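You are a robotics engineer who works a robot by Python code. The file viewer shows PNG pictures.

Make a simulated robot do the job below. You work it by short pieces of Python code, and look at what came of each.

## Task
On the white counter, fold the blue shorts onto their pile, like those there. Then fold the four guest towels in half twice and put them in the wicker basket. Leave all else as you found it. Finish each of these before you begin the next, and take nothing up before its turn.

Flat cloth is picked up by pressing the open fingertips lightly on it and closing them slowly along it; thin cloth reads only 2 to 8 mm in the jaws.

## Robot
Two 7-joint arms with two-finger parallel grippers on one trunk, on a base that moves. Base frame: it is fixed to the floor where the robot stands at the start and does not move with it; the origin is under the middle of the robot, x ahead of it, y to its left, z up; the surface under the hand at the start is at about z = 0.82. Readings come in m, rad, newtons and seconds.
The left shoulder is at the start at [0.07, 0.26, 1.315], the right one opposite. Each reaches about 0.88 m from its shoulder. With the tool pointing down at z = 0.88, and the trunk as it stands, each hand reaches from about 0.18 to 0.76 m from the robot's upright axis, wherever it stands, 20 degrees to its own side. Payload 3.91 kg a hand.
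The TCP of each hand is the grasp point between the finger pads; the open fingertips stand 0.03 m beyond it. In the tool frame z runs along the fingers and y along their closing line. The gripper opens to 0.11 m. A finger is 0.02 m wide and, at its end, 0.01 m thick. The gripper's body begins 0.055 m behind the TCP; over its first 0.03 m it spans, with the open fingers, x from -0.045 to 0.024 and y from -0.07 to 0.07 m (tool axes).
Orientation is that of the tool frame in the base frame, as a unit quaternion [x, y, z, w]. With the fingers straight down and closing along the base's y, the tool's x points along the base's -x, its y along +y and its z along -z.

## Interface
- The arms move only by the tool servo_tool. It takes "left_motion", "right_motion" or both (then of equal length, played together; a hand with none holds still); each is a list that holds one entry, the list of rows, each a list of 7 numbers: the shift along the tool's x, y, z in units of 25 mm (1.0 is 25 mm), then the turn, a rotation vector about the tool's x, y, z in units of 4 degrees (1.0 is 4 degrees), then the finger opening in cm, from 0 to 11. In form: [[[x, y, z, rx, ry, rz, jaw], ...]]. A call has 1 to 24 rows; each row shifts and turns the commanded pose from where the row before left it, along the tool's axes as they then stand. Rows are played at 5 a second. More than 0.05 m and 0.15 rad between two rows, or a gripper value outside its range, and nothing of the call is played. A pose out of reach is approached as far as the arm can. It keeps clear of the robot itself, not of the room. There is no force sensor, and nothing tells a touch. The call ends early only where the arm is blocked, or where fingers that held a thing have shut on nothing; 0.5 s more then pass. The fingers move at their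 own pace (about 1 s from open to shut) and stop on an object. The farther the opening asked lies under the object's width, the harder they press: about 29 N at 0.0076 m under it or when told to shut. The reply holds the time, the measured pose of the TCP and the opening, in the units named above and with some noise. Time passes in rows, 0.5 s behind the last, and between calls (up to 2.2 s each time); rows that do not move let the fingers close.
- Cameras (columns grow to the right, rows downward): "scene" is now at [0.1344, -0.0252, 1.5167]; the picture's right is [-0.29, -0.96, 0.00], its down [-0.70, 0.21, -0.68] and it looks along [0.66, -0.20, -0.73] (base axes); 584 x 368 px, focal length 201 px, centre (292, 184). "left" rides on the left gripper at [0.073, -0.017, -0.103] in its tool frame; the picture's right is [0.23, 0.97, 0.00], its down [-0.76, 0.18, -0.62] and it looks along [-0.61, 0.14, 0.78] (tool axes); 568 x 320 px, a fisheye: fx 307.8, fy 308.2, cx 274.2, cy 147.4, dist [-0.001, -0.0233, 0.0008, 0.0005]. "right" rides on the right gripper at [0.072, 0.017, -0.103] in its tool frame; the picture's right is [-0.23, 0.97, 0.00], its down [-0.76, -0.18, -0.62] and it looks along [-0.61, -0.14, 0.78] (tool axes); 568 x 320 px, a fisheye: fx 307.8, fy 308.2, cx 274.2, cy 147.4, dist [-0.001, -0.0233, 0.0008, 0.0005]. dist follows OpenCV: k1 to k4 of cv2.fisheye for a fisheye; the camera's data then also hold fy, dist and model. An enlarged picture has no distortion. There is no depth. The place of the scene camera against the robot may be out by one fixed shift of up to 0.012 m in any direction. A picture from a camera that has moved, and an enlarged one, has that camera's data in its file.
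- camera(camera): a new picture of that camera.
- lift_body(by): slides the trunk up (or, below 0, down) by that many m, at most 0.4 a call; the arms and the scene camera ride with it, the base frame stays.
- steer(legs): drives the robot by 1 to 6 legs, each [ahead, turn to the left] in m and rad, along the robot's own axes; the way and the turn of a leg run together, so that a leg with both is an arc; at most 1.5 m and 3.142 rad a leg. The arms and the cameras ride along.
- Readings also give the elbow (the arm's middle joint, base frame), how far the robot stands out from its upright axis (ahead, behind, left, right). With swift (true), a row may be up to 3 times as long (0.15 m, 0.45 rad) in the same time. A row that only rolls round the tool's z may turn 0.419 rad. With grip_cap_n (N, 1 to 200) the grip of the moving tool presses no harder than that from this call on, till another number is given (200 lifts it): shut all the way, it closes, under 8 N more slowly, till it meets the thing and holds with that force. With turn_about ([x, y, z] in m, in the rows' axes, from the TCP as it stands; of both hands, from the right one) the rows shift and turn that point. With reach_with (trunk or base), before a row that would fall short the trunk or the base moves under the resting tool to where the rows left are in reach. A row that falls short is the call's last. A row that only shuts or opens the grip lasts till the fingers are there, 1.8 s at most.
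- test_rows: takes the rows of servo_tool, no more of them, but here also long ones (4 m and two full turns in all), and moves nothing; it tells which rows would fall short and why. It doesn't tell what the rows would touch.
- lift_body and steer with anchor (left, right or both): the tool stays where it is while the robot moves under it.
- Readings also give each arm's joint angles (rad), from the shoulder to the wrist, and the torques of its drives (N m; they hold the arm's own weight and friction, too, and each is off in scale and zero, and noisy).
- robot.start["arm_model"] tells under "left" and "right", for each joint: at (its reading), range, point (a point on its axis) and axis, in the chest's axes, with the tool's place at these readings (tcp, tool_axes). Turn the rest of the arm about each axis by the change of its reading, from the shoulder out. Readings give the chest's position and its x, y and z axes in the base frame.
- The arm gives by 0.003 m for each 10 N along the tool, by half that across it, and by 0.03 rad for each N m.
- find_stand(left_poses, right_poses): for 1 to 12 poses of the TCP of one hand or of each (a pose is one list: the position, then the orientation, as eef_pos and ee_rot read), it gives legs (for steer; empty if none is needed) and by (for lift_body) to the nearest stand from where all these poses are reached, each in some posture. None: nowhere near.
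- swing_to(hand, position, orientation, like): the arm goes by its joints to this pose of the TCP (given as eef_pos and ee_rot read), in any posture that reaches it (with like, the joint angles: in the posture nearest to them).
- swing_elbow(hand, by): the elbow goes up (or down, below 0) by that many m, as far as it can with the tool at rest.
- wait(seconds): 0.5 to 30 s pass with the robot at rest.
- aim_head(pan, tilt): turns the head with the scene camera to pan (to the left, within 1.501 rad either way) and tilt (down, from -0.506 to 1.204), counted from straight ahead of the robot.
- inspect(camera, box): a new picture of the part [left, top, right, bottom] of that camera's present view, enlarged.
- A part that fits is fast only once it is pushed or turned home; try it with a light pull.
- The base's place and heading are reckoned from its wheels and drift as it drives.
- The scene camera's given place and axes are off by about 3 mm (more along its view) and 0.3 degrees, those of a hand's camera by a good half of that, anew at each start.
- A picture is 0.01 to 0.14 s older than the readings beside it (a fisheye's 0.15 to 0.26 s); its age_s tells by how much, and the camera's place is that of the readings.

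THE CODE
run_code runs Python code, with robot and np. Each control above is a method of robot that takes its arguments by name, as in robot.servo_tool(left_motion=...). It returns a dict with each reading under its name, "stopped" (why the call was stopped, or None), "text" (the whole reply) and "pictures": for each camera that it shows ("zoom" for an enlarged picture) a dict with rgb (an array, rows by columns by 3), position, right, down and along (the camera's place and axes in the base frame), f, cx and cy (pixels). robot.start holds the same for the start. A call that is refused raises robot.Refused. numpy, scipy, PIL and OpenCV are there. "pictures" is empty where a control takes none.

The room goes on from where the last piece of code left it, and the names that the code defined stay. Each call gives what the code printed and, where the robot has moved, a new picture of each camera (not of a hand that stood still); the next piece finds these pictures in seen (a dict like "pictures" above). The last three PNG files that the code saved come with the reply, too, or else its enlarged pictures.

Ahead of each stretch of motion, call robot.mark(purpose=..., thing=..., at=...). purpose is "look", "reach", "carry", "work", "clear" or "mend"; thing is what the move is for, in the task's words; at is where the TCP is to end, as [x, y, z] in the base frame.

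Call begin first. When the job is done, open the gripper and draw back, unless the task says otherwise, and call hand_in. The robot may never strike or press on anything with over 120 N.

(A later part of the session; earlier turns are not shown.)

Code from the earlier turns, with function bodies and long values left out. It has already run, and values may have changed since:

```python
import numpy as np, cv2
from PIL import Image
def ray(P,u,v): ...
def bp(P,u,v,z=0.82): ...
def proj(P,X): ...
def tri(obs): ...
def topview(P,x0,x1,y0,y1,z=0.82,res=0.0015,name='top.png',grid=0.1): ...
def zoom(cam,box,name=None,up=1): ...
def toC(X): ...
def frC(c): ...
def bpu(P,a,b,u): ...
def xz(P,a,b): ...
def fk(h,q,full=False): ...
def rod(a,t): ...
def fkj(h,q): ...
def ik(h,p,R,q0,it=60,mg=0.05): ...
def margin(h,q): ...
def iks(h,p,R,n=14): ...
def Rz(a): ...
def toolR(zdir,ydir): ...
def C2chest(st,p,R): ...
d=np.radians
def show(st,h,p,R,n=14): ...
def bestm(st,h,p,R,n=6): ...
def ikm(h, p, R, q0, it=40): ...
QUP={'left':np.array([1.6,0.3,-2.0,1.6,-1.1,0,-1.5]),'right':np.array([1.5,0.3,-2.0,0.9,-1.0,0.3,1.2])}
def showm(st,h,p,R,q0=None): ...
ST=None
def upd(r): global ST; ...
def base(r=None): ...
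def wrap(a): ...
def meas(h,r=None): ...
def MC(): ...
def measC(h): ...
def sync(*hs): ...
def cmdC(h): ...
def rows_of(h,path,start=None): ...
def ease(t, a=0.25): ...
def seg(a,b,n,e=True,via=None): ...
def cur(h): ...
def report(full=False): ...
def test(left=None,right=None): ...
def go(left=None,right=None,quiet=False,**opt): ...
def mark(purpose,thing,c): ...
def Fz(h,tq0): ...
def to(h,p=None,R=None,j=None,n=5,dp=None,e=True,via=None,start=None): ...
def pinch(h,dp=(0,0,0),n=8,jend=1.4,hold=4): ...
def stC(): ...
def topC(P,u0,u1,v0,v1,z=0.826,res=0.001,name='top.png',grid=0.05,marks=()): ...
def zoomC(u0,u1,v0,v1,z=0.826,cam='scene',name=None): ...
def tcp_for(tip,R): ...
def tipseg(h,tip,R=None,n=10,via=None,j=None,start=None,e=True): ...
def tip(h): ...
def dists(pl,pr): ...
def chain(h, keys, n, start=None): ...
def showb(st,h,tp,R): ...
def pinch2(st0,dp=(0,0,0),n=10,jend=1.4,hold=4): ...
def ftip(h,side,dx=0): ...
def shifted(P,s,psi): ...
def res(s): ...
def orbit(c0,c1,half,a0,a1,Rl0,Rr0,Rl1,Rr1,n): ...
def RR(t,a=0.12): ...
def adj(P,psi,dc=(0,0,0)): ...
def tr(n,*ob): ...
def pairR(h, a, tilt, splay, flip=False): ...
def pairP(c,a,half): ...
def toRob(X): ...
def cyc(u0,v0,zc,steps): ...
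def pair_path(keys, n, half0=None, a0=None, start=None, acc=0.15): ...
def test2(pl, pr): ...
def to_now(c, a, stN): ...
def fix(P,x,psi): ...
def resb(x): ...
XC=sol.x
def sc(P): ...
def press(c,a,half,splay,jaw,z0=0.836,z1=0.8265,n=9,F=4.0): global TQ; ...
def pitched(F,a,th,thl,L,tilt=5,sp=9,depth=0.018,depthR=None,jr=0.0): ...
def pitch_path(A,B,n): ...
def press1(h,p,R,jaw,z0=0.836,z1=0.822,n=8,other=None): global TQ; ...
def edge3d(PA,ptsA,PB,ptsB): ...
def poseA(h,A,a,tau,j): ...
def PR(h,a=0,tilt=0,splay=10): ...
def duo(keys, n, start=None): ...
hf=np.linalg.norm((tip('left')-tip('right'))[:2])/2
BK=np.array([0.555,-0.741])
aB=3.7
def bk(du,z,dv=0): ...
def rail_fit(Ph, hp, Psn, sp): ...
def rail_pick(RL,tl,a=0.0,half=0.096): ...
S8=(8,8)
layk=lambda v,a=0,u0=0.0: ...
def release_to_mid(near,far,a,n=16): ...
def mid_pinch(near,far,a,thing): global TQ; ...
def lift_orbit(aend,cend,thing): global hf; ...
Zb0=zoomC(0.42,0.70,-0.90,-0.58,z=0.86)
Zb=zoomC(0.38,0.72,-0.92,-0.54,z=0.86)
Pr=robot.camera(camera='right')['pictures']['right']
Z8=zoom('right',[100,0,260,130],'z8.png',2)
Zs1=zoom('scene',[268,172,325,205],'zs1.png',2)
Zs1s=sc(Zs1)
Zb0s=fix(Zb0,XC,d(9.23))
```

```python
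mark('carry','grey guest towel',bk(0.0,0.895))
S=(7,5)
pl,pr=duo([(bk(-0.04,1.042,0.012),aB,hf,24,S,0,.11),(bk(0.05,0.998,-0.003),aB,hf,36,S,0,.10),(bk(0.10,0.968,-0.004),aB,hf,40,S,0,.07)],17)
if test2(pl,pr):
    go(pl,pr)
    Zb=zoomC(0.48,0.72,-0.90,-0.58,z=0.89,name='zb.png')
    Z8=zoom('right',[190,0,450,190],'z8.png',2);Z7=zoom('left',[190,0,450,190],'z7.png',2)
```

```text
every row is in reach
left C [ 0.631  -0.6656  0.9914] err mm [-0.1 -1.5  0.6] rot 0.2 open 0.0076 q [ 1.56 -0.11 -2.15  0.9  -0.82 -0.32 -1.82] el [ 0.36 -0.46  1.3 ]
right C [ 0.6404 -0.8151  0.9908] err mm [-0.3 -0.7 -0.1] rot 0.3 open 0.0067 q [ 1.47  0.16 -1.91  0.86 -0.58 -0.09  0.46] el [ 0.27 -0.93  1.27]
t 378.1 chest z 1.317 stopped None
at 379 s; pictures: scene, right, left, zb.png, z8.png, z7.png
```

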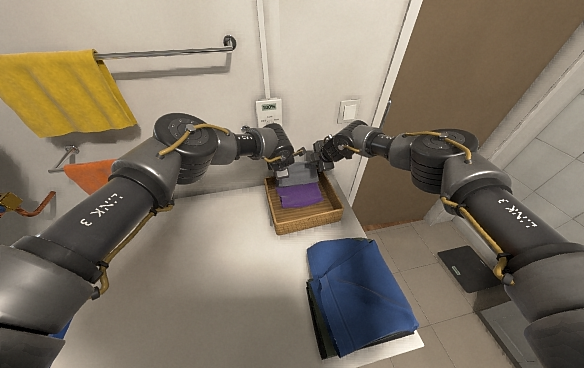

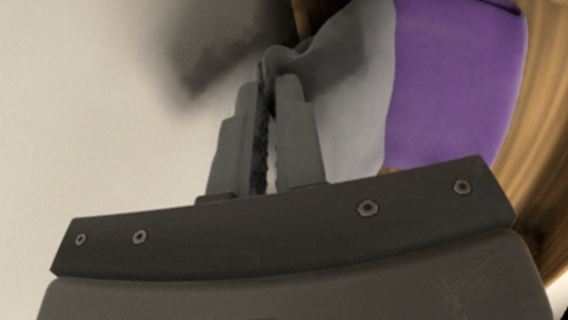

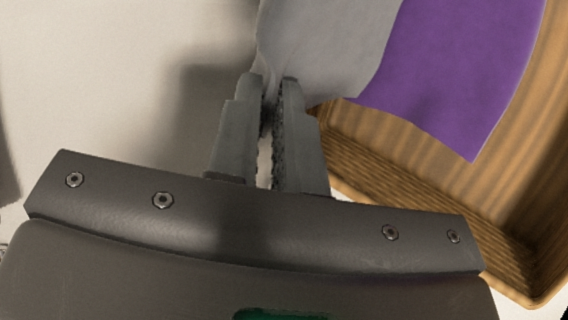

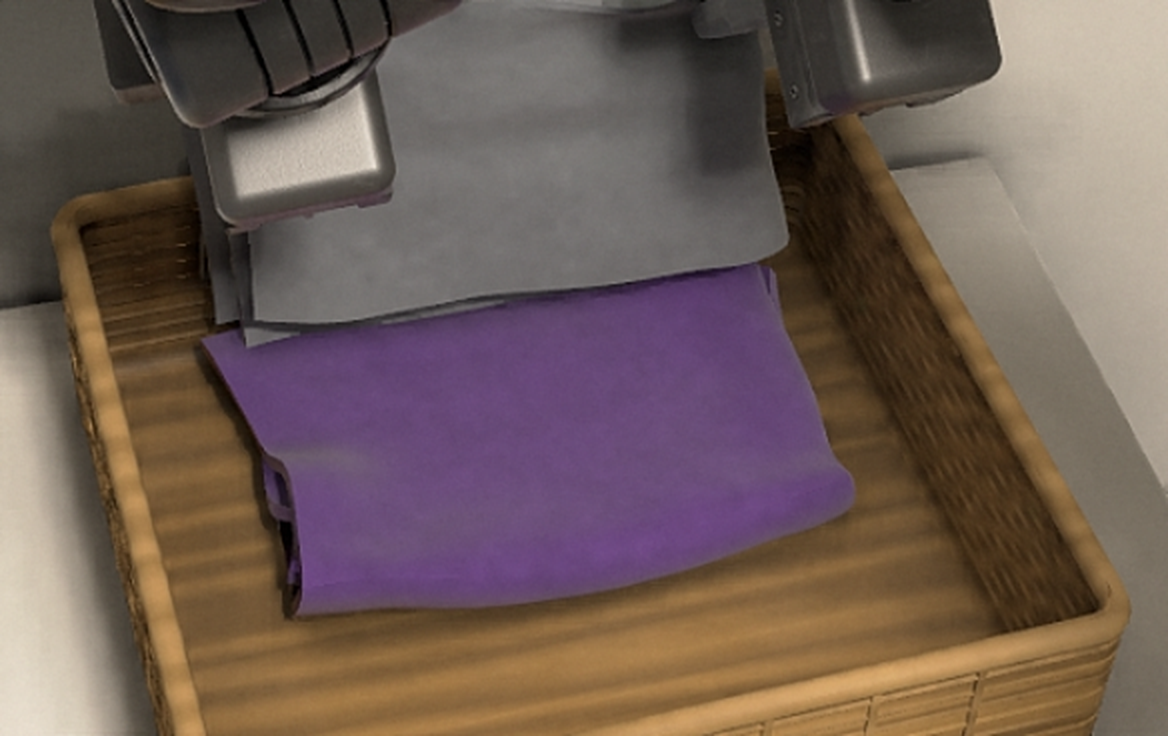

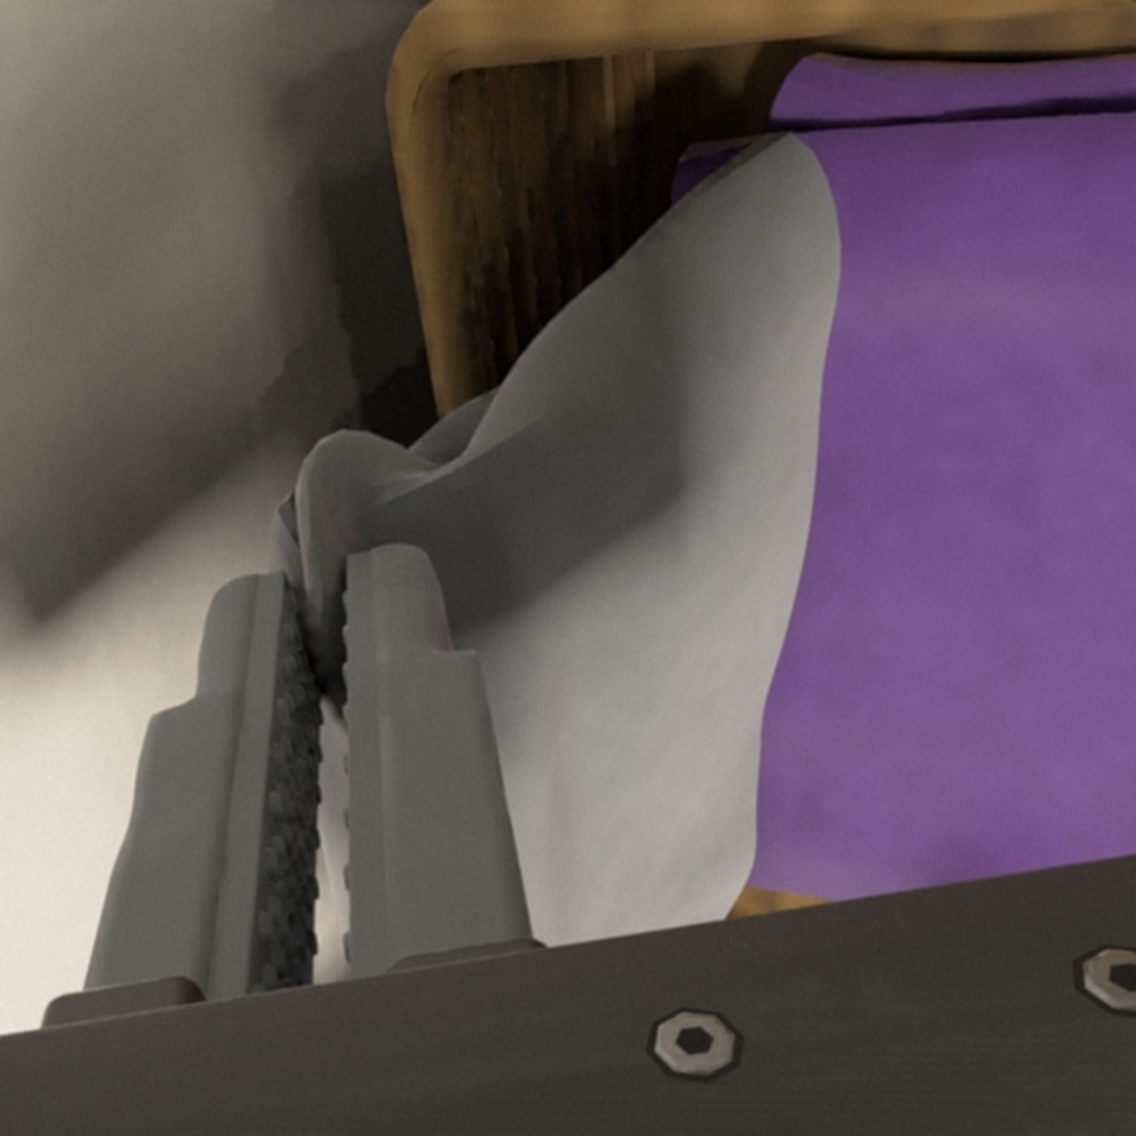

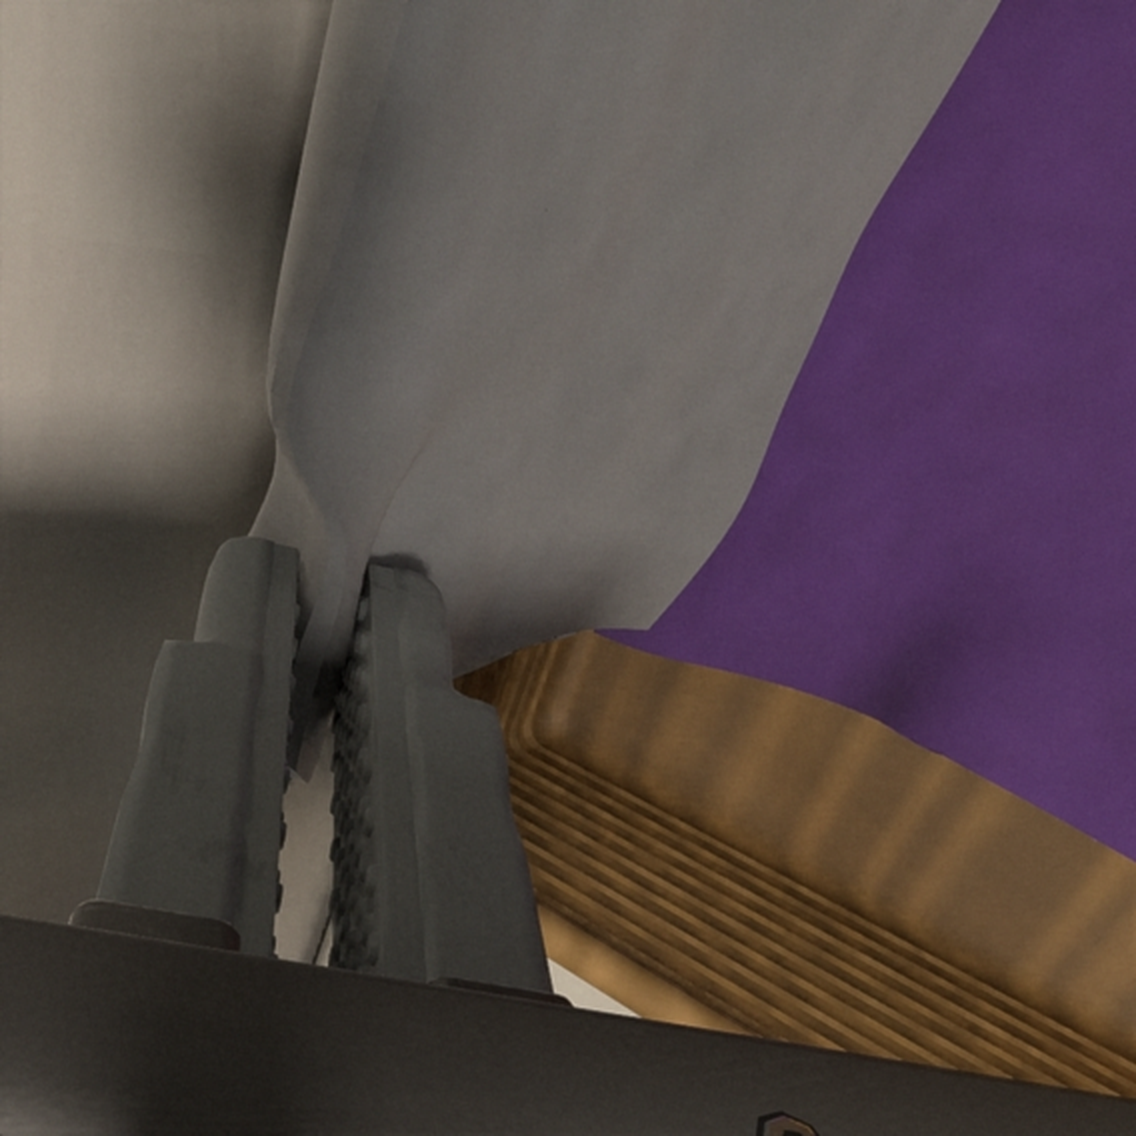

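```python
Zbs=sc(Zb);e1=tr('near-left',(Zbs,247,345),(Z7,650,628));e2=tr('near-right',(Zbs,787,245),(Z8,790,133))
due=float(np.mean([(e[:2]-BK)@[np.cos(d(aB)),np.sin(d(aB))] for e in (e1,e2)]));print(due)
due=float(np.clip(due+0.004,0.07,0.10));dv=-0.004
pl,pr=duo([(bk(due-0.014,0.956,dv),aB,hf,35,S,0,.04),(bk(due-0.055,0.927,dv),aB,hf,28,S,0,.05),(bk(due-0.087,0.891,dv),aB,hf,24,S,0,.05),(bk(due-0.100,0.872,dv),aB,hf,24,S,0,.028)],13)
if test2(pl,pr):
    go(pl,pr)
    Zb=zoomC(0.44,0.70,-0.90,-0.58,z=0.86,name='zb.png')
```

```text
near-left [ 0.6421 -0.6538  0.8543] [(-6.3, -4.1), (10.8, -5.6)]
near-right [ 0.6403 -0.8424  0.8656] [(-4.8, -5.2), (15.7, -12.2)]
0.08558366820734091
every row is in reach
left C [ 0.5273 -0.672   0.8993] err mm [-0.6 -1.3  0.1] rot 0.3 open 0.0074 q [ 1.44 -0.09 -2.09  1.04 -0.89 -0.27 -1.72] el [ 0.36 -0.45  1.25]
right C [ 0.5373 -0.8217  0.8993] err mm [-0.2 -0.5 -0. ] rot 0.4 open 0.0067 q [ 1.38  0.25 -1.92  1.08 -0.73 -0.13  0.55] el [ 0.25 -0.96  1.24]
t 381.5 chest z 1.3202 stopped None
at 381 s; pictures: scene, right, left, zb.png
```

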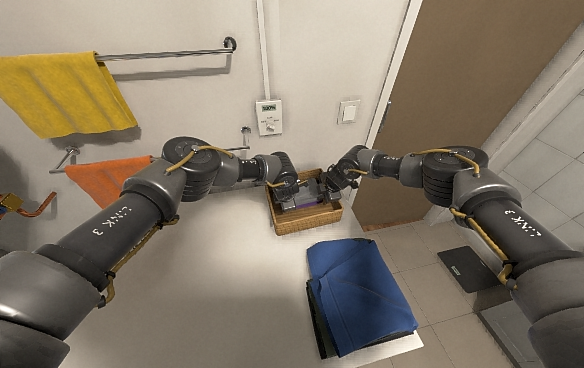

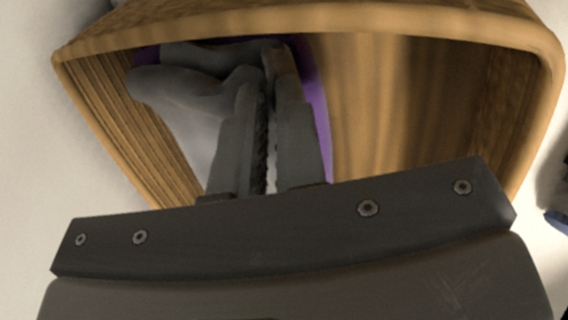

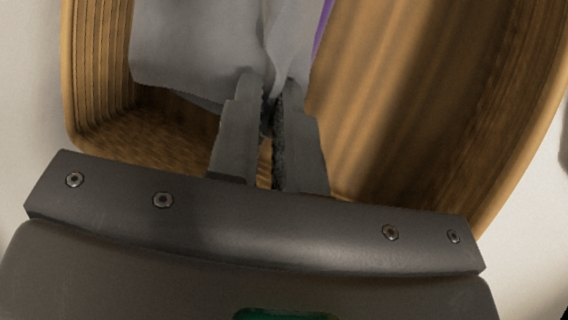

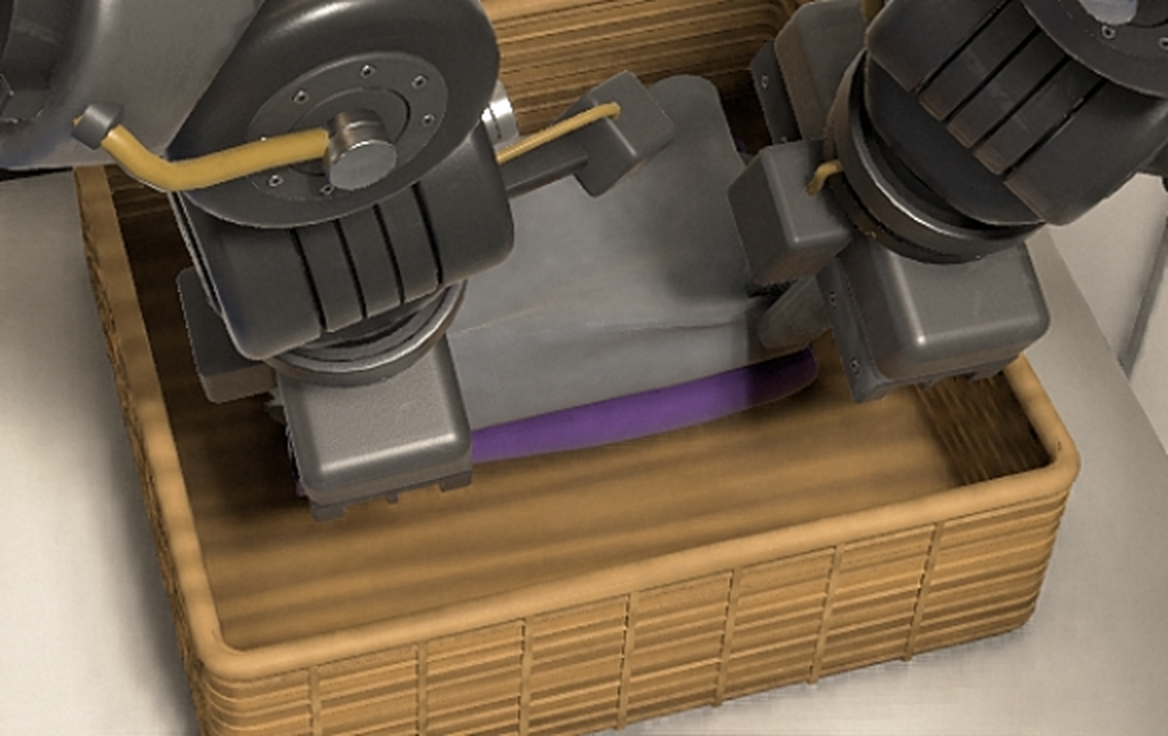

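```python
Zbs=sc(Zb);Pl=robot.camera(camera='left')['pictures']['left'];Pr=robot.camera(camera='right')['pictures']['right']
print(toC(bp(Pl,132,80,0.865)),toC(bp(Pl,137,0,0.865)));tr('far right',(Zbs,700,78),(Pr,2*127,2*80))
st=stC(); print(QUP)
def mg(s2,h,p,R):
    q,e,pts=ikm(h,*C2chest(s2,np.array(p)-0.03*R[:,2],R),QUP[h],it=25)
    return -e*10 if e>1e-3 else margin(h,q)
for nm,rl,zcs in (('orange',[0.606,-0.145,1.119],(1.25,1.32)),('yellow',[0.6425,-0.146,1.392],(1.36,1.46))):
  for v0 in (-0.556,-0.48,-0.40):
    for tl in (20,30,40):
        best=(-9,)
        for psi in (10,15,20,25,30):
            for zc in zcs:
                s2=(-0.112,v0,d(psi),zc);P2=pairP(rl,0,0.096)
                m=min(mg(s2,'left',P2[0],PR('left',0,tl,0)),mg(s2,'right',P2[1],PR('right',0,tl,14)))
                best=max(best,(round(float(m),2),psi,zc))
        print(nm,v0,tl,best)
```

```text
[ 0.643  -0.6438  0.865 ] [ 0.6476 -0.699   0.865 ]
far right [ 0.65   -0.8265  0.8766] [(0.4, -1.4), (1.7, -0.2)]
{'left': array([ 1.6,  0.3, -2. ,  1.6, -1.1,  0. , -1.5]), 'right': array([ 1.5,  0.3, -2. ,  0.9, -1. ,  0.3,  1.2])}
orange -0.556 20 (-0.41, 20, 1.32)
orange -0.556 30 (-0.05, 20, 1.32)
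orange -0.556 40 (0.3, 25, 1.32)
orange -0.48 20 (0.05, 15, 1.32)
orange -0.48 30 (0.34, 20, 1.32)
orange -0.48 40 (0.39, 25, 1.32)
orange -0.4 20 (0.26, 15, 1.32)
orange -0.4 30 (0.43, 15, 1.32)
orange -0.4 40 (0.42, 20, 1.32)
yellow -0.556 20 (-0.96, 15, 1.46)
yellow -0.556 30 (-0.53, 20, 1.46)
yellow -0.556 40 (-0.14, 20, 1.46)
yellow -0.48 20 (-0.66, 10, 1.36)
yellow -0.48 30 (-0.08, 15, 1.46)
yellow -0.48 40 (0.29, 20, 1.46)
yellow -0.4 20 (-0.32, 10, 1.46)
yellow -0.4 30 (0.14, 15, 1.46)
yellow -0.4 40 (0.41, 15, 1.46)
at 381 s; pictures: none, as the robot has not moved
```

```python
pl,pr=duo([(bk(due-0.081,0.8725,dv),aB,hf,27,S,0,.02)],5)
go(pl,pr,quiet=True)
mark('clear','grey guest towel',bk(-0.15,1.09))
pl,pr=duo([(bk(due-0.083,0.8745,dv),aB,hf,27,S,2.4,.02)],2);pl=[(p,R,2.4) for p,R,j in pl];pr=[(p,R,2.4) for p,R,j in pr]
a,b=duo([(bk(due-0.097,0.893,dv),aB,hf,27,S,2.6,.035),(bk(due-0.12,0.945),aB,hf,27,S,3,.057),([0.40,-0.665,1.07],-11.6,0.098,22,(8,8),4.4,.16)],15,start=(pl[-1],pr[-1]))
if test2(pl+a,pr+b):
    go(pl+a,pr+b)
    Zb=zoomC(0.44,0.70,-0.90,-0.58,z=0.86,name='zb.png')
    Z8=zoomC(0.5,0.70,-0.86,-0.6,z=0.86,cam='right',name='z8.png')
print({k:v for k,v in ST.items() if 'stand' in k or 'out' in k or 'base' in k})
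```

```text
every row is in reach
left C [ 0.4093 -0.5633  1.0976] err mm [-0.3 -0.6  0.1] rot 0.3 open 0.0426 q [ 1.85  0.34 -1.87  2.08 -1.18 -0.26 -1.46] el [ 0.38 -0.29  1.41]
right C [ 0.3688 -0.7632  1.0975] err mm [ 0.3 -0.4 -0. ] rot 0.1 open 0.0433 q [ 1.82  0.37 -1.82  2.08 -1.23 -0.27  1.67] el [ 0.23 -1.    1.4 ]
t 386.9 chest z 1.321 stopped None
{"left joints allow a turn about the tool's z of": [1.571, -4.363], "right joints allow a turn about the tool's z of": [1.222, -4.712], 'stands out': [0.55, 0.28, 0.42, 0.44]}
at 387 s; pictures: scene, right, left, zb.png, z8.png
```

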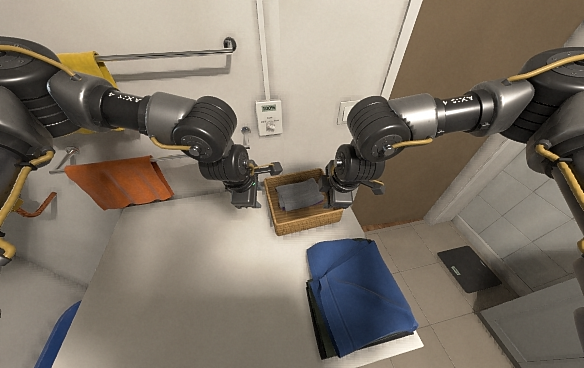

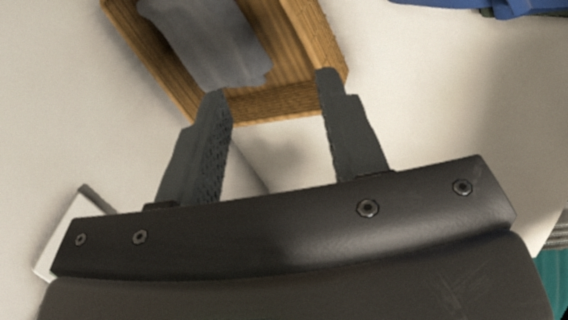

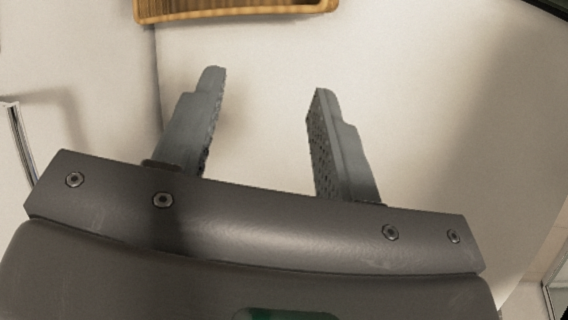

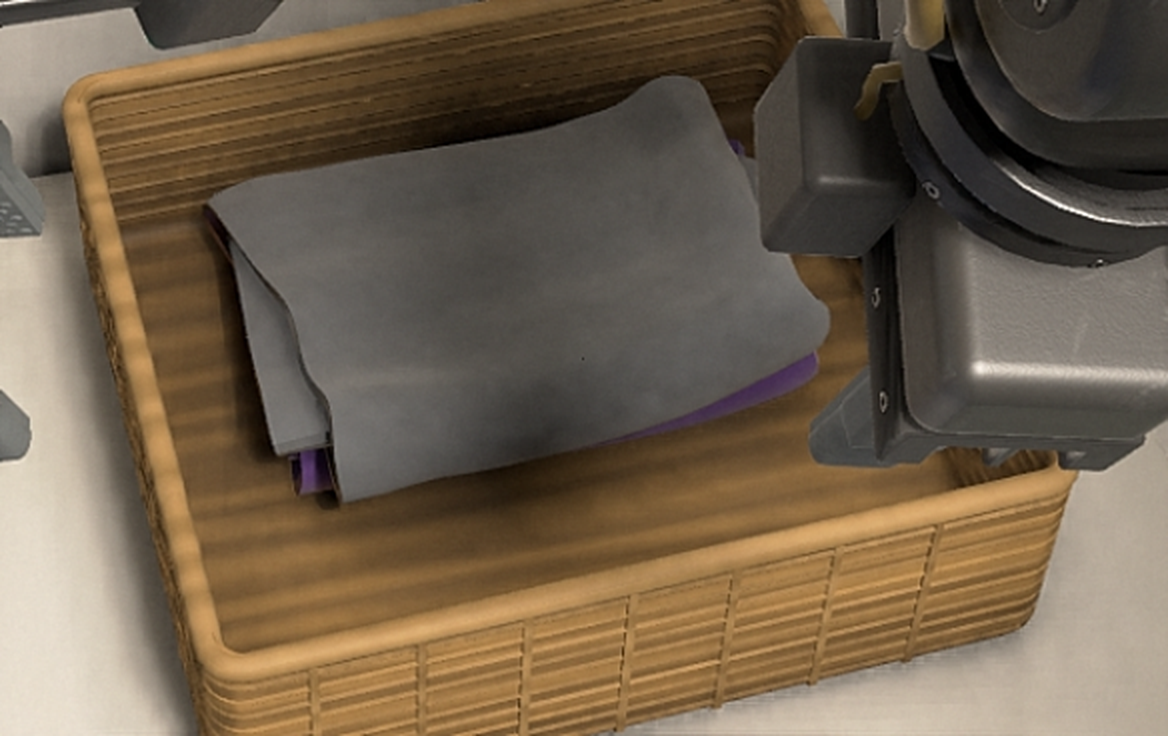

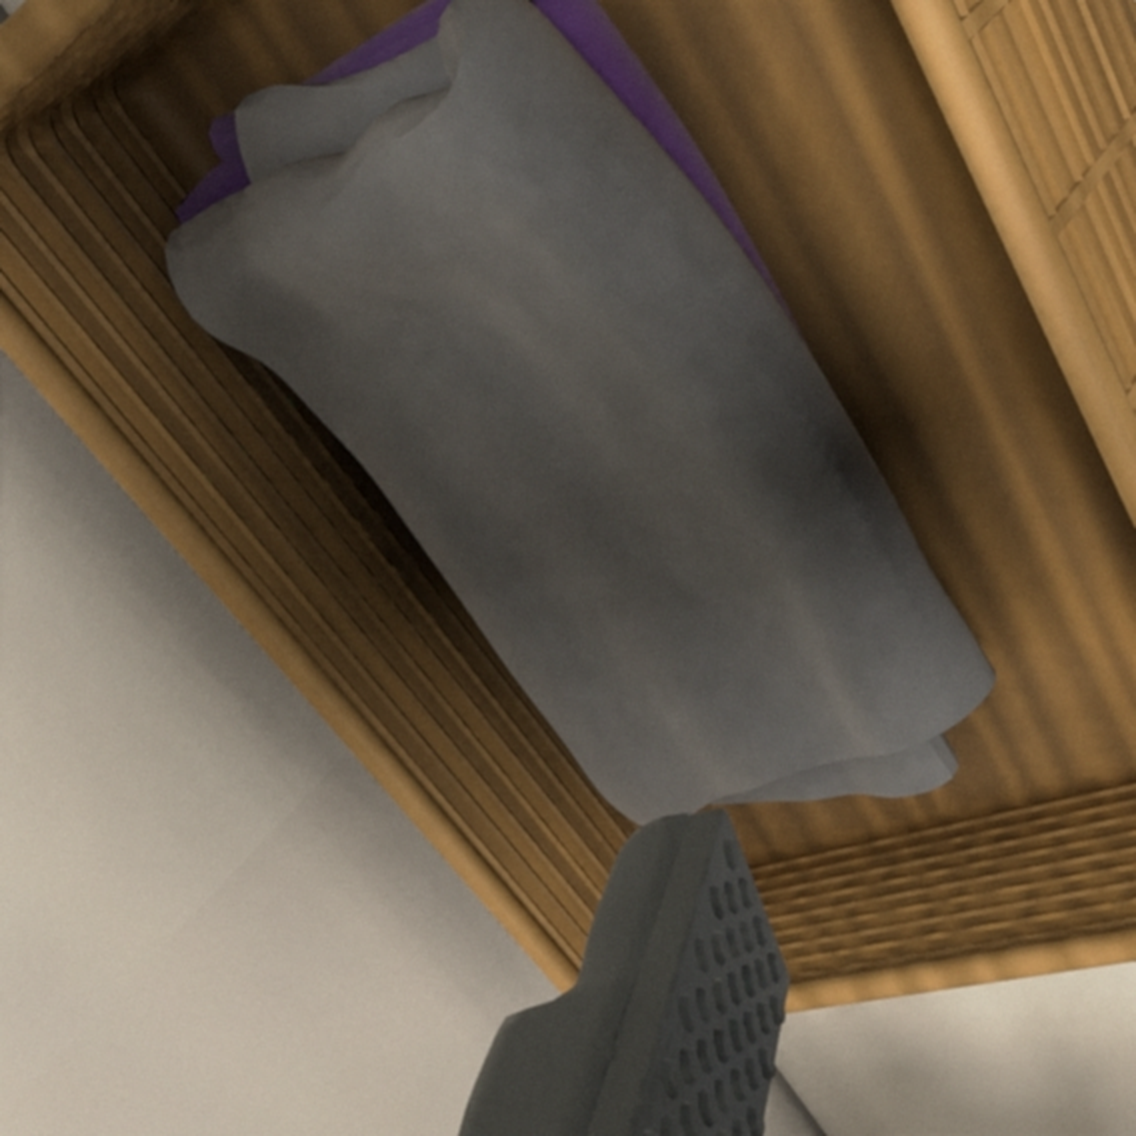

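```python
for v0 in (-0.43,):
    for psi in (-20,-24,-28):
        s2=(-0.108,v0,d(psi),1.32);print('basket psi',psi)
        for c,tl in ((bk(0.02,0.96),30),(bk(-0.09,0.86),5)):
            P2=pairP(c,aB,0.073);print('  ',[showm(s2,h,P2[i]-0.03*PR(h,aB,tl,6)[:,2],PR(h,aB,tl,6)) for i,h in enumerate(('left','right'))])
    for psi in (10,14,18):
        print('psi',psi)
        for nm,c,tl,zc,sp in (('orange',[0.606,-0.145,1.119],22,1.32,(4,10)),('yellow',[0.6425,-0.146,1.392],36,1.46,(4,10)),('yellow',[0.6425,-0.146,1.392],36,1.36,(4,10)),('hang',[0.25,-0.32,1.025],0,1.32,(8,8)),('laid',[0.43,-0.32,0.84],-16,1.32,(8,8))):
            s2=(-0.108,v0,d(psi),zc);P2=pairP(c,0,0.098);o=[]
            for i,h in enumerate(('left','right')):
                R=PR(h,0,tl,sp[i]);q,e,pts=ikm(h,*C2chest(s2,P2[i]-0.03*R[:,2],R),QUP[h],it=25)
                el=Rz(s2[2])@pts[3]+[s2[0],s2[1],s2[3]];o.append((round(float(e),3),round(float(margin(h,q)),2),np.round(el,2).tolist()))
            print('  ',nm,zc,o)
print(robot.start['text'][-600:])
```

```text
basket psi -20
   ['m0.24 [ 1.38 -0.16 -1.55  0.71 -1.16 -0.62 -2.02] el[ 0.43  0.17 -0.07]', 'm0.60 [ 1.43  0.19 -1.71  0.75 -0.82  0.05  0.15] el[ 0.44 -0.3  -0.06]']
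   ['m0.13 [ 1.37 -0.27 -2.01  0.63 -1.06  0.11 -1.73] el[ 0.42  0.13 -0.09]', 'm0.42 [ 1.4   0.06 -2.14  0.59 -0.96  0.44  0.3 ] el[ 0.44 -0.26 -0.08]']
basket psi -24
   ['m0.33 [ 1.51 -0.08 -1.9   0.92 -1.13 -0.37 -1.68] el[ 0.44  0.2  -0.03]', 'm0.42 [ 1.47  0.02 -1.94  0.57 -0.73  0.26  0.24] el[ 0.45 -0.24 -0.05]']
   ['m0.28 [ 1.39 -0.13 -1.96  0.83 -1.07  0.02 -1.64] el[ 0.43  0.18 -0.08]', 'm0.14 [ 1.37 -0.13 -2.42  0.37 -0.83  0.71  0.4 ] el[ 0.43 -0.19 -0.1 ]']
basket psi -28
   ['m0.35 [ 1.56  0.02 -1.99  1.07 -1.12 -0.34 -1.53] el[ 0.45  0.24 -0.02]', 'm0.23 [ 1.47 -0.17 -2.33  0.37 -0.5   0.55  0.5 ] el[ 0.43 -0.17 -0.06]']
   ['m0.40 [ 1.41 -0.   -1.97  1.   -1.05 -0.02 -1.54] el[ 0.44  0.23 -0.07]', 'X0.023']
psi 10
   orange 1.32 [(0.0, 0.39, [0.25, -0.01, 1.41]), (0.0, 0.04, [0.31, -0.46, 1.4])]
   yellow 1.46 [(0.0, 0.43, [0.23, -0.01, 1.61]), (0.0, 0.03, [0.29, -0.46, 1.59])]
   yellow 1.36 [(0.0, 0.28, [0.23, -0.06, 1.55]), (0.015, 0.02, [0.27, -0.47, 1.54])]
   hang 1.32 [(0.0, 0.22, [0.23, 0.03, 1.42]), (0.0, 0.21, [0.37, -0.63, 1.43])]
   laid 1.32 [(0.0, 0.26, [0.29, -0.15, 1.24]), (0.0, 0.45, [0.37, -0.62, 1.24])]
psi 14
   orange 1.32 [(0.0, 0.34, [0.25, -0.04, 1.4]), (0.0, 0.2, [0.34, -0.48, 1.4])]
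   yellow 1.46 [(0.0, 0.4, [0.22, -0.03, 1.6]), (0.0, 0.18, [0.32, -0.48, 1.6])]
   yellow 1.36 [(0.0, 0.13, [0.23, -0.09, 1.53]), (0.0, 0.03, [0.28, -0.44, 1.53])]
   hang 1.32 [(0.0, 0.29, [0.21, 0.03, 1.42]), (0.0, 0.14, [0.38, -0.61, 1.44])]
   laid 1.32 [(0.0, 0.05, [0.26, -0.18, 1.22]), (0.0, 0.46, [0.39, -0.63, 1.24])]
psi 18
   orange 1.32 [(0.0, 0.23, [0.24, -0.07, 1.38]), (0.0, 0.34, [0.37, -0.49, 1.41])]
   yellow 1.46 [(0.0, 0.31, [0.22, -0.06, 1.59]), (0.0, 0.32, [0.35, -0.5, 1.62])]
   yellow 1.36 [(0.01, 0.02, [0.23, -0.12, 1.49]), (0.0, 0.18, [0.3, -0.46, 1.55])]
   hang 1.32 [(0.0, 0.36, [0.19, 0.03, 1.42]), (0.0, 0.08, [0.39, -0.59, 1.46])]
   laid 1.32 [(0.032, 0.02, [0.25, -0.14, 1.26]), (0.0, 0.47, [0.41, -0.64, 1.24])]
6, -0.07, 0.09, -0.04]
left_elbow: [0.226, 0.29, 1.659]
right_eef_pos: [0.3695, -0.1125, 1.4838]
right_ee_rot: [-0.001, 1.0, 0.0, 0.001]
right_opening: 0.11
right_joint angles: [2.894, 0.141, -2.079, 1.623, -1.393, 1.281, 2.8]
right_joint torques: [8.28, 2.29, 1.26, -7.92, 0.01, -0.02, 0.07]
right_elbow: [0.177, -0.287, 1.678]
trunk travel left (down, up): [-0.825, 0.115]
robot x, y, heading: [-0.0013, -0.0014, -0.003]
stands out: [0.53, 0.28, 0.37, 0.36]
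chest position: [0.0001, 0.0, 1.3145]
chest axes: [[1.0, 0.0, -0.0001], [0.0, 1.0, 0.0], [0.0001, 0.0, 1.0]]
head pan, tilt: [-0.291, 0.817]
at 387 s; pictures: none, as the robot has not moved
```

```python
def both(s2,c,a,half,tl,sp):
    P2=pairP(c,a,half);return min(mg(s2,'left',P2[0],PR('left',a,tl,sp[0])),mg(s2,'right',P2[1],PR('right',a,tl,sp[1])))
for v0 in (-0.44,-0.46,-0.48):
    print('v0',v0)
    print('  basket',[(psi,round(min(both((-0.108,v0,d(psi),1.32),bk(0.02,0.96),aB,0.073,30,(6,6)),both((-0.108,v0,d(psi),1.32),bk(-0.09,0.86),aB,0.073,5,(6,6))),2)) for psi in (-17,-19,-21,-23)])
    for tl in (22,28): print('  orange',tl,[(psi,round(both((-0.108,v0,d(psi),1.32),[0.606,-0.145,1.119],0,0.096,tl,(3,11)),2)) for psi in (14,18,22)])
    for tl in (34,40): print('  yellow',tl,[(psi,round(both((-0.108,v0,d(psi),1.425),[0.6425,-0.146,1.392],0,0.096,tl,(3,11)),2)) for psi in (14,18,22)])
    for vv in (-0.28,-0.31,-0.34):
        o=[]
        for psi in (10,14,18):
            s2=(-0.108,v0,d(psi),1.32)
            o.append((psi,round(both(s2,[0.24,vv,1.025],0,0.1,0,(8,8)),2),round(both(s2,[0.42,vv,0.84],0,0.1,-14,(8,8)),2),round(both(s2,[0.355,vv,0.826],90,0.073,0,(5,2)),2)))
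        print('  fold',vv,[tuple(float(x) for x in k) for k in o])
```

```text
v0 -0.44
  basket [(-17, np.float64(0.06)), (-19, np.float64(0.14)), (-21, np.float64(0.22)), (-23, np.float64(0.26))]
  orange 22 [(14, np.float64(0.17)), (18, np.float64(0.21)), (22, np.float64(-0.07))]
  orange 28 [(14, np.float64(0.24)), (18, np.float64(0.36)), (22, np.float64(0.31))]
  yellow 34 [(14, np.float64(0.08)), (18, np.float64(0.07)), (22, np.float64(-0.51))]
  yellow 40 [(14, np.float64(0.17)), (18, np.float64(0.3)), (22, np.float64(0.22))]
  fold -0.28 [(10.0, 0.18, 0.35, -0.09), (14.0, 0.24, 0.26, 0.11), (18.0, 0.18, 0.05, 0.25)]
  fold -0.31 [(10.0, 0.18, 0.36, 0.1), (14.0, 0.16, 0.27, 0.24), (18.0, 0.1, 0.06, 0.35)]
  fold -0.34 [(10.0, 0.15, 0.36, 0.22), (14.0, 0.09, 0.26, 0.33), (18.0, 0.03, 0.06, 0.28)]
v0 -0.46
  basket [(-17, np.float64(0.16)), (-19, np.float64(0.23)), (-21, np.float64(0.29)), (-23, np.float64(0.31))]
  orange 22 [(14, np.float64(0.07)), (18, np.float64(0.14)), (22, np.float64(-0.15))]
  orange 28 [(14, np.float64(0.15)), (18, np.float64(0.29)), (22, np.float64(0.27))]
  yellow 34 [(14, np.float64(-0.03)), (18, np.float64(-0.01)), (22, np.float64(-0.23))]
  yellow 40 [(14, np.float64(0.06)), (18, np.float64(0.22)), (22, np.float64(0.17))]
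  fold -0.28 [(10.0, 0.19, 0.34, -0.76), (14.0, 0.26, 0.25, -0.01), (18.0, 0.24, 0.03, 0.17)]
  fold -0.31 [(10.0, 0.18, 0.36, -0.02), (14.0, 0.22, 0.26, 0.16), (18.0, 0.15, 0.06, 0.29)]
  fold -0.34 [(10.0, 0.18, 0.36, 0.15), (14.0, 0.13, 0.27, 0.27), (18.0, 0.07, 0.06, 0.33)]
v0 -0.48
  basket [(-17, np.float64(0.24)), (-19, np.float64(0.3)), (-21, np.float64(0.36)), (-23, np.float64(0.31))]
  orange 22 [(14, np.float64(-0.05)), (18, np.float64(0.07)), (22, np.float64(-0.5))]
  orange 28 [(14, np.float64(0.05)), (18, np.float64(0.21)), (22, np.float64(0.22))]
  yellow 34 [(14, np.float64(-0.16)), (18, np.float64(-0.07)), (22, np.float64(-0.28))]
  yellow 40 [(14, np.float64(-0.07)), (18, np.float64(0.12)), (22, np.float64(0.09))]
  fold -0.28 [(10.0, 0.2, 0.28, -0.46), (14.0, 0.27, 0.23, -0.55), (18.0, 0.3, -0.01, 0.07)]
  fold -0.31 [(10.0, 0.18, 0.34, -0.37), (14.0, 0.25, 0.25, 0.06), (18.0, 0.21, 0.04, 0.21)]
  fold -0.34 [(10.0, 0.18, 0.36, 0.05), (14.0, 0.19, 0.26, 0.2), (18.0, 0.12, 0.06, 0.32)]
at 387 s; pictures: none, as the robot has not moved
```

```python
Ps=robot.camera(camera='scene')['pictures']['scene'];Image.fromarray(Ps['rgb']).resize((1168,736),Image.LANCZOS).save('s.png')
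for n,(a,b) in [('cabinet corner',(478,313)),('cabinet front',(533,366)),('scale',(440,253)),('scale2',(472,292)),('wall corner',(430,222))]:
    X=toC(bp(Ps,a,b,0.0));print(n,X,'r',round(np.hypot(X[0]+0.12,X[1]+0.55),2))
```

```text
cabinet corner [ 0.0841 -1.8329  0.    ] r 1.3
cabinet front [-0.1958 -1.9229  0.    ] r 1.37
scale [ 0.4918 -1.8778  0.    ] r 1.46
scale2 [ 0.1989 -1.8963  0.    ] r 1.38
wall corner [ 0.7633 -1.9938  0.    ] r 1.69
at 387 s; pictures: s.png
```

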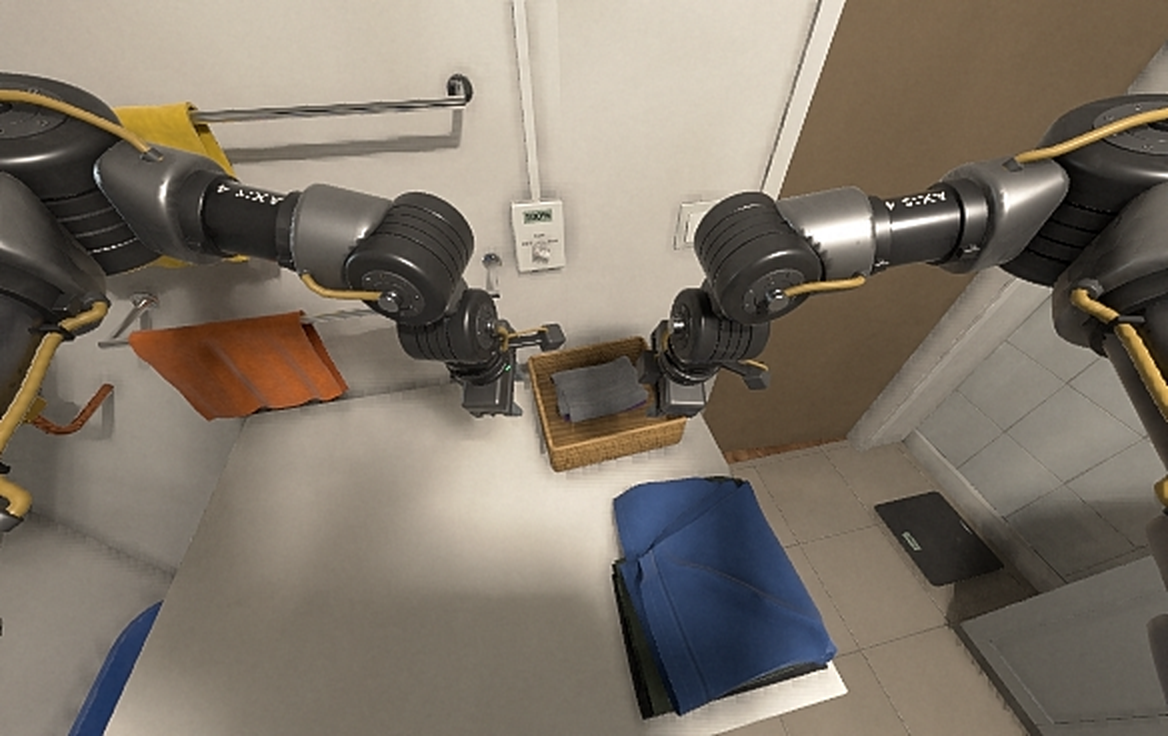

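```python
mark('reach','yellow guest towel',[0.625,-0.146,1.415])
r=upd(robot.steer(legs=[[-0.025,float(d(-45))],[0,float(d(-28))],[-0.095,0],[0,float(d(75))],[0.033,float(d(25.6))]]));sync();print(r['stopped'],stC(),np.degrees(stC()[2]))
if not r['stopped']:
    r=upd(robot.lift_body(by=float(1.422-stC()[3])));sync();print(r['stopped'],stC())
report()
Ps=robot.camera(camera='scene')['pictures']['scene'];Image.fromarray(Ps['rgb']).resize((1168,736),Image.LANCZOS).save('s.png')
topC(sc(Ps),-0.05,0.75,-1.0,0.1,z=0.82,res=0.001,name='top.png',grid=0.1);
```

```text
None (np.float64(-0.11089978138649521), np.float64(-0.4451739530660207), np.float64(0.3071377815953606), np.float64(1.321)) 17.597698614425013
None (np.float64(-0.11003920135940687), np.float64(-0.4459673016760129), np.float64(0.30699683694793944), np.float64(1.4222))
left C [ 0.3486 -0.1985  1.1971] err mm [0. 0. 0.] rot 0.0 open 0.0426 q [ 1.84  0.34 -1.87  2.07 -1.18 -0.27 -1.45] el [0.19 0.02 1.51]
right C [ 0.4101 -0.3931  1.1969] err mm [0. 0. 0.] rot 0.0 open 0.0433 q [ 1.81  0.37 -1.82  2.08 -1.23 -0.28  1.67] el [ 0.41 -0.67  1.5 ]
t 398.3 chest z 1.4222 stopped None
at 398 s; pictures: scene, right, left, s.png, top.png
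```

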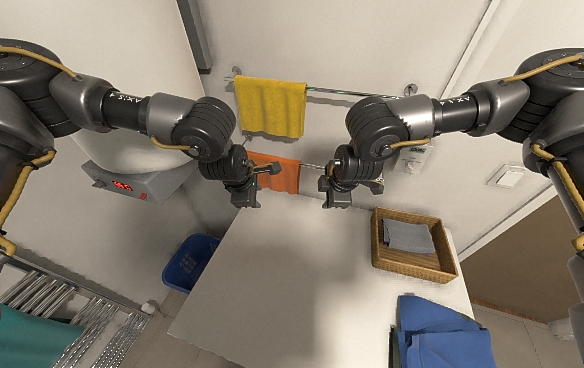

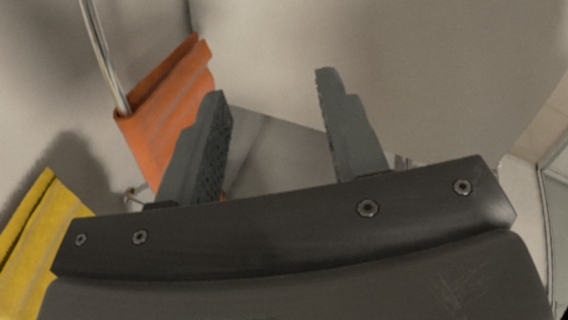

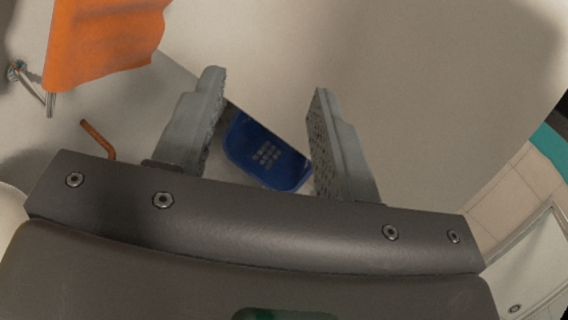

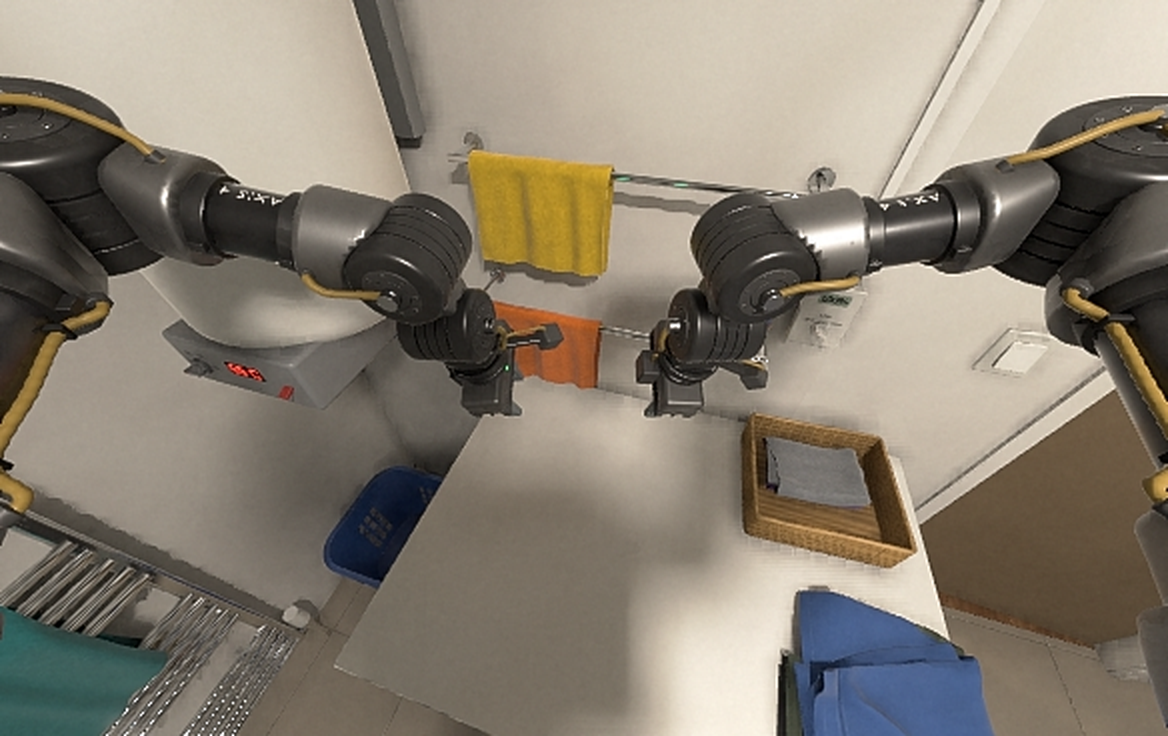

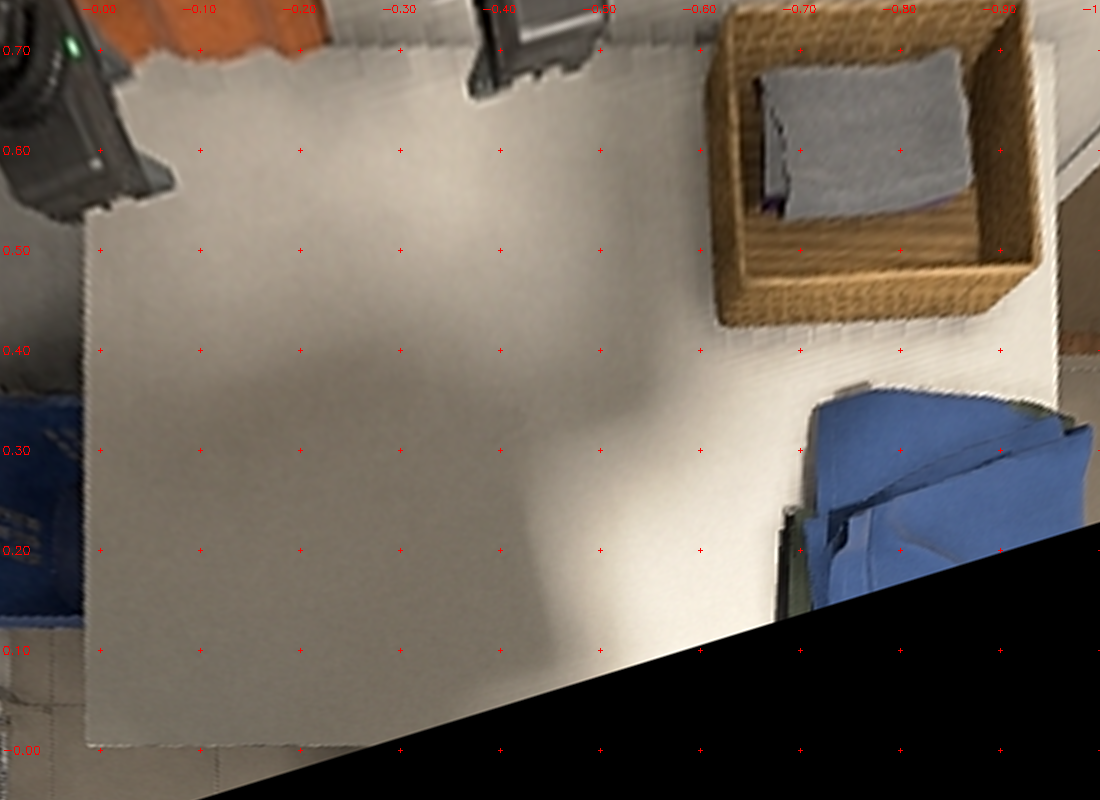

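```python
Zg=zoom('scene',[218,62,320,146],'zg.png',2)
Pss=sc(Ps);print(bpu(Pss,470/2,152/2,0.64),bpu(Pss,613/2,168/2,0.64))
RL=np.array([0.6425,-0.146,1.392]);tlY=38;SY=(4,11)
zx=np.array([np.sin(d(tlY)),0,-np.cos(d(tlY))])
pl,pr=duo([([0.49,-0.23,1.35],8,0.097,32,(6,10),4.5,.22),([0.57,-0.165,1.445],1,0.096,tlY,SY,4.5,.14),(RL-0.05*zx,0,0.096,tlY,SY,4.5,.05)],18)
a,b=duo([(RL+0.004*zx,0,0.096,tlY,SY,4.6,.05),(RL-0.06*zx,0,0.096,tlY,SY,4.6,.05),([0.53,-0.17,1.50],0,0.099,34,SY,0,.1),([0.43,-0.22,1.47],0,0.099,28,S8,0,.1),([0.36,-0.28,1.30],0,0.099,15,S8,0,.1)],6,start=(pl[-1],pr[-1]))
test2(pl+a,pr+b)
```

```text
[ 0.64   -0.0256  1.399 ] [ 0.64   -0.2627  1.4003]
every row is in reach
at 398 s; pictures: scene, zg.png
```

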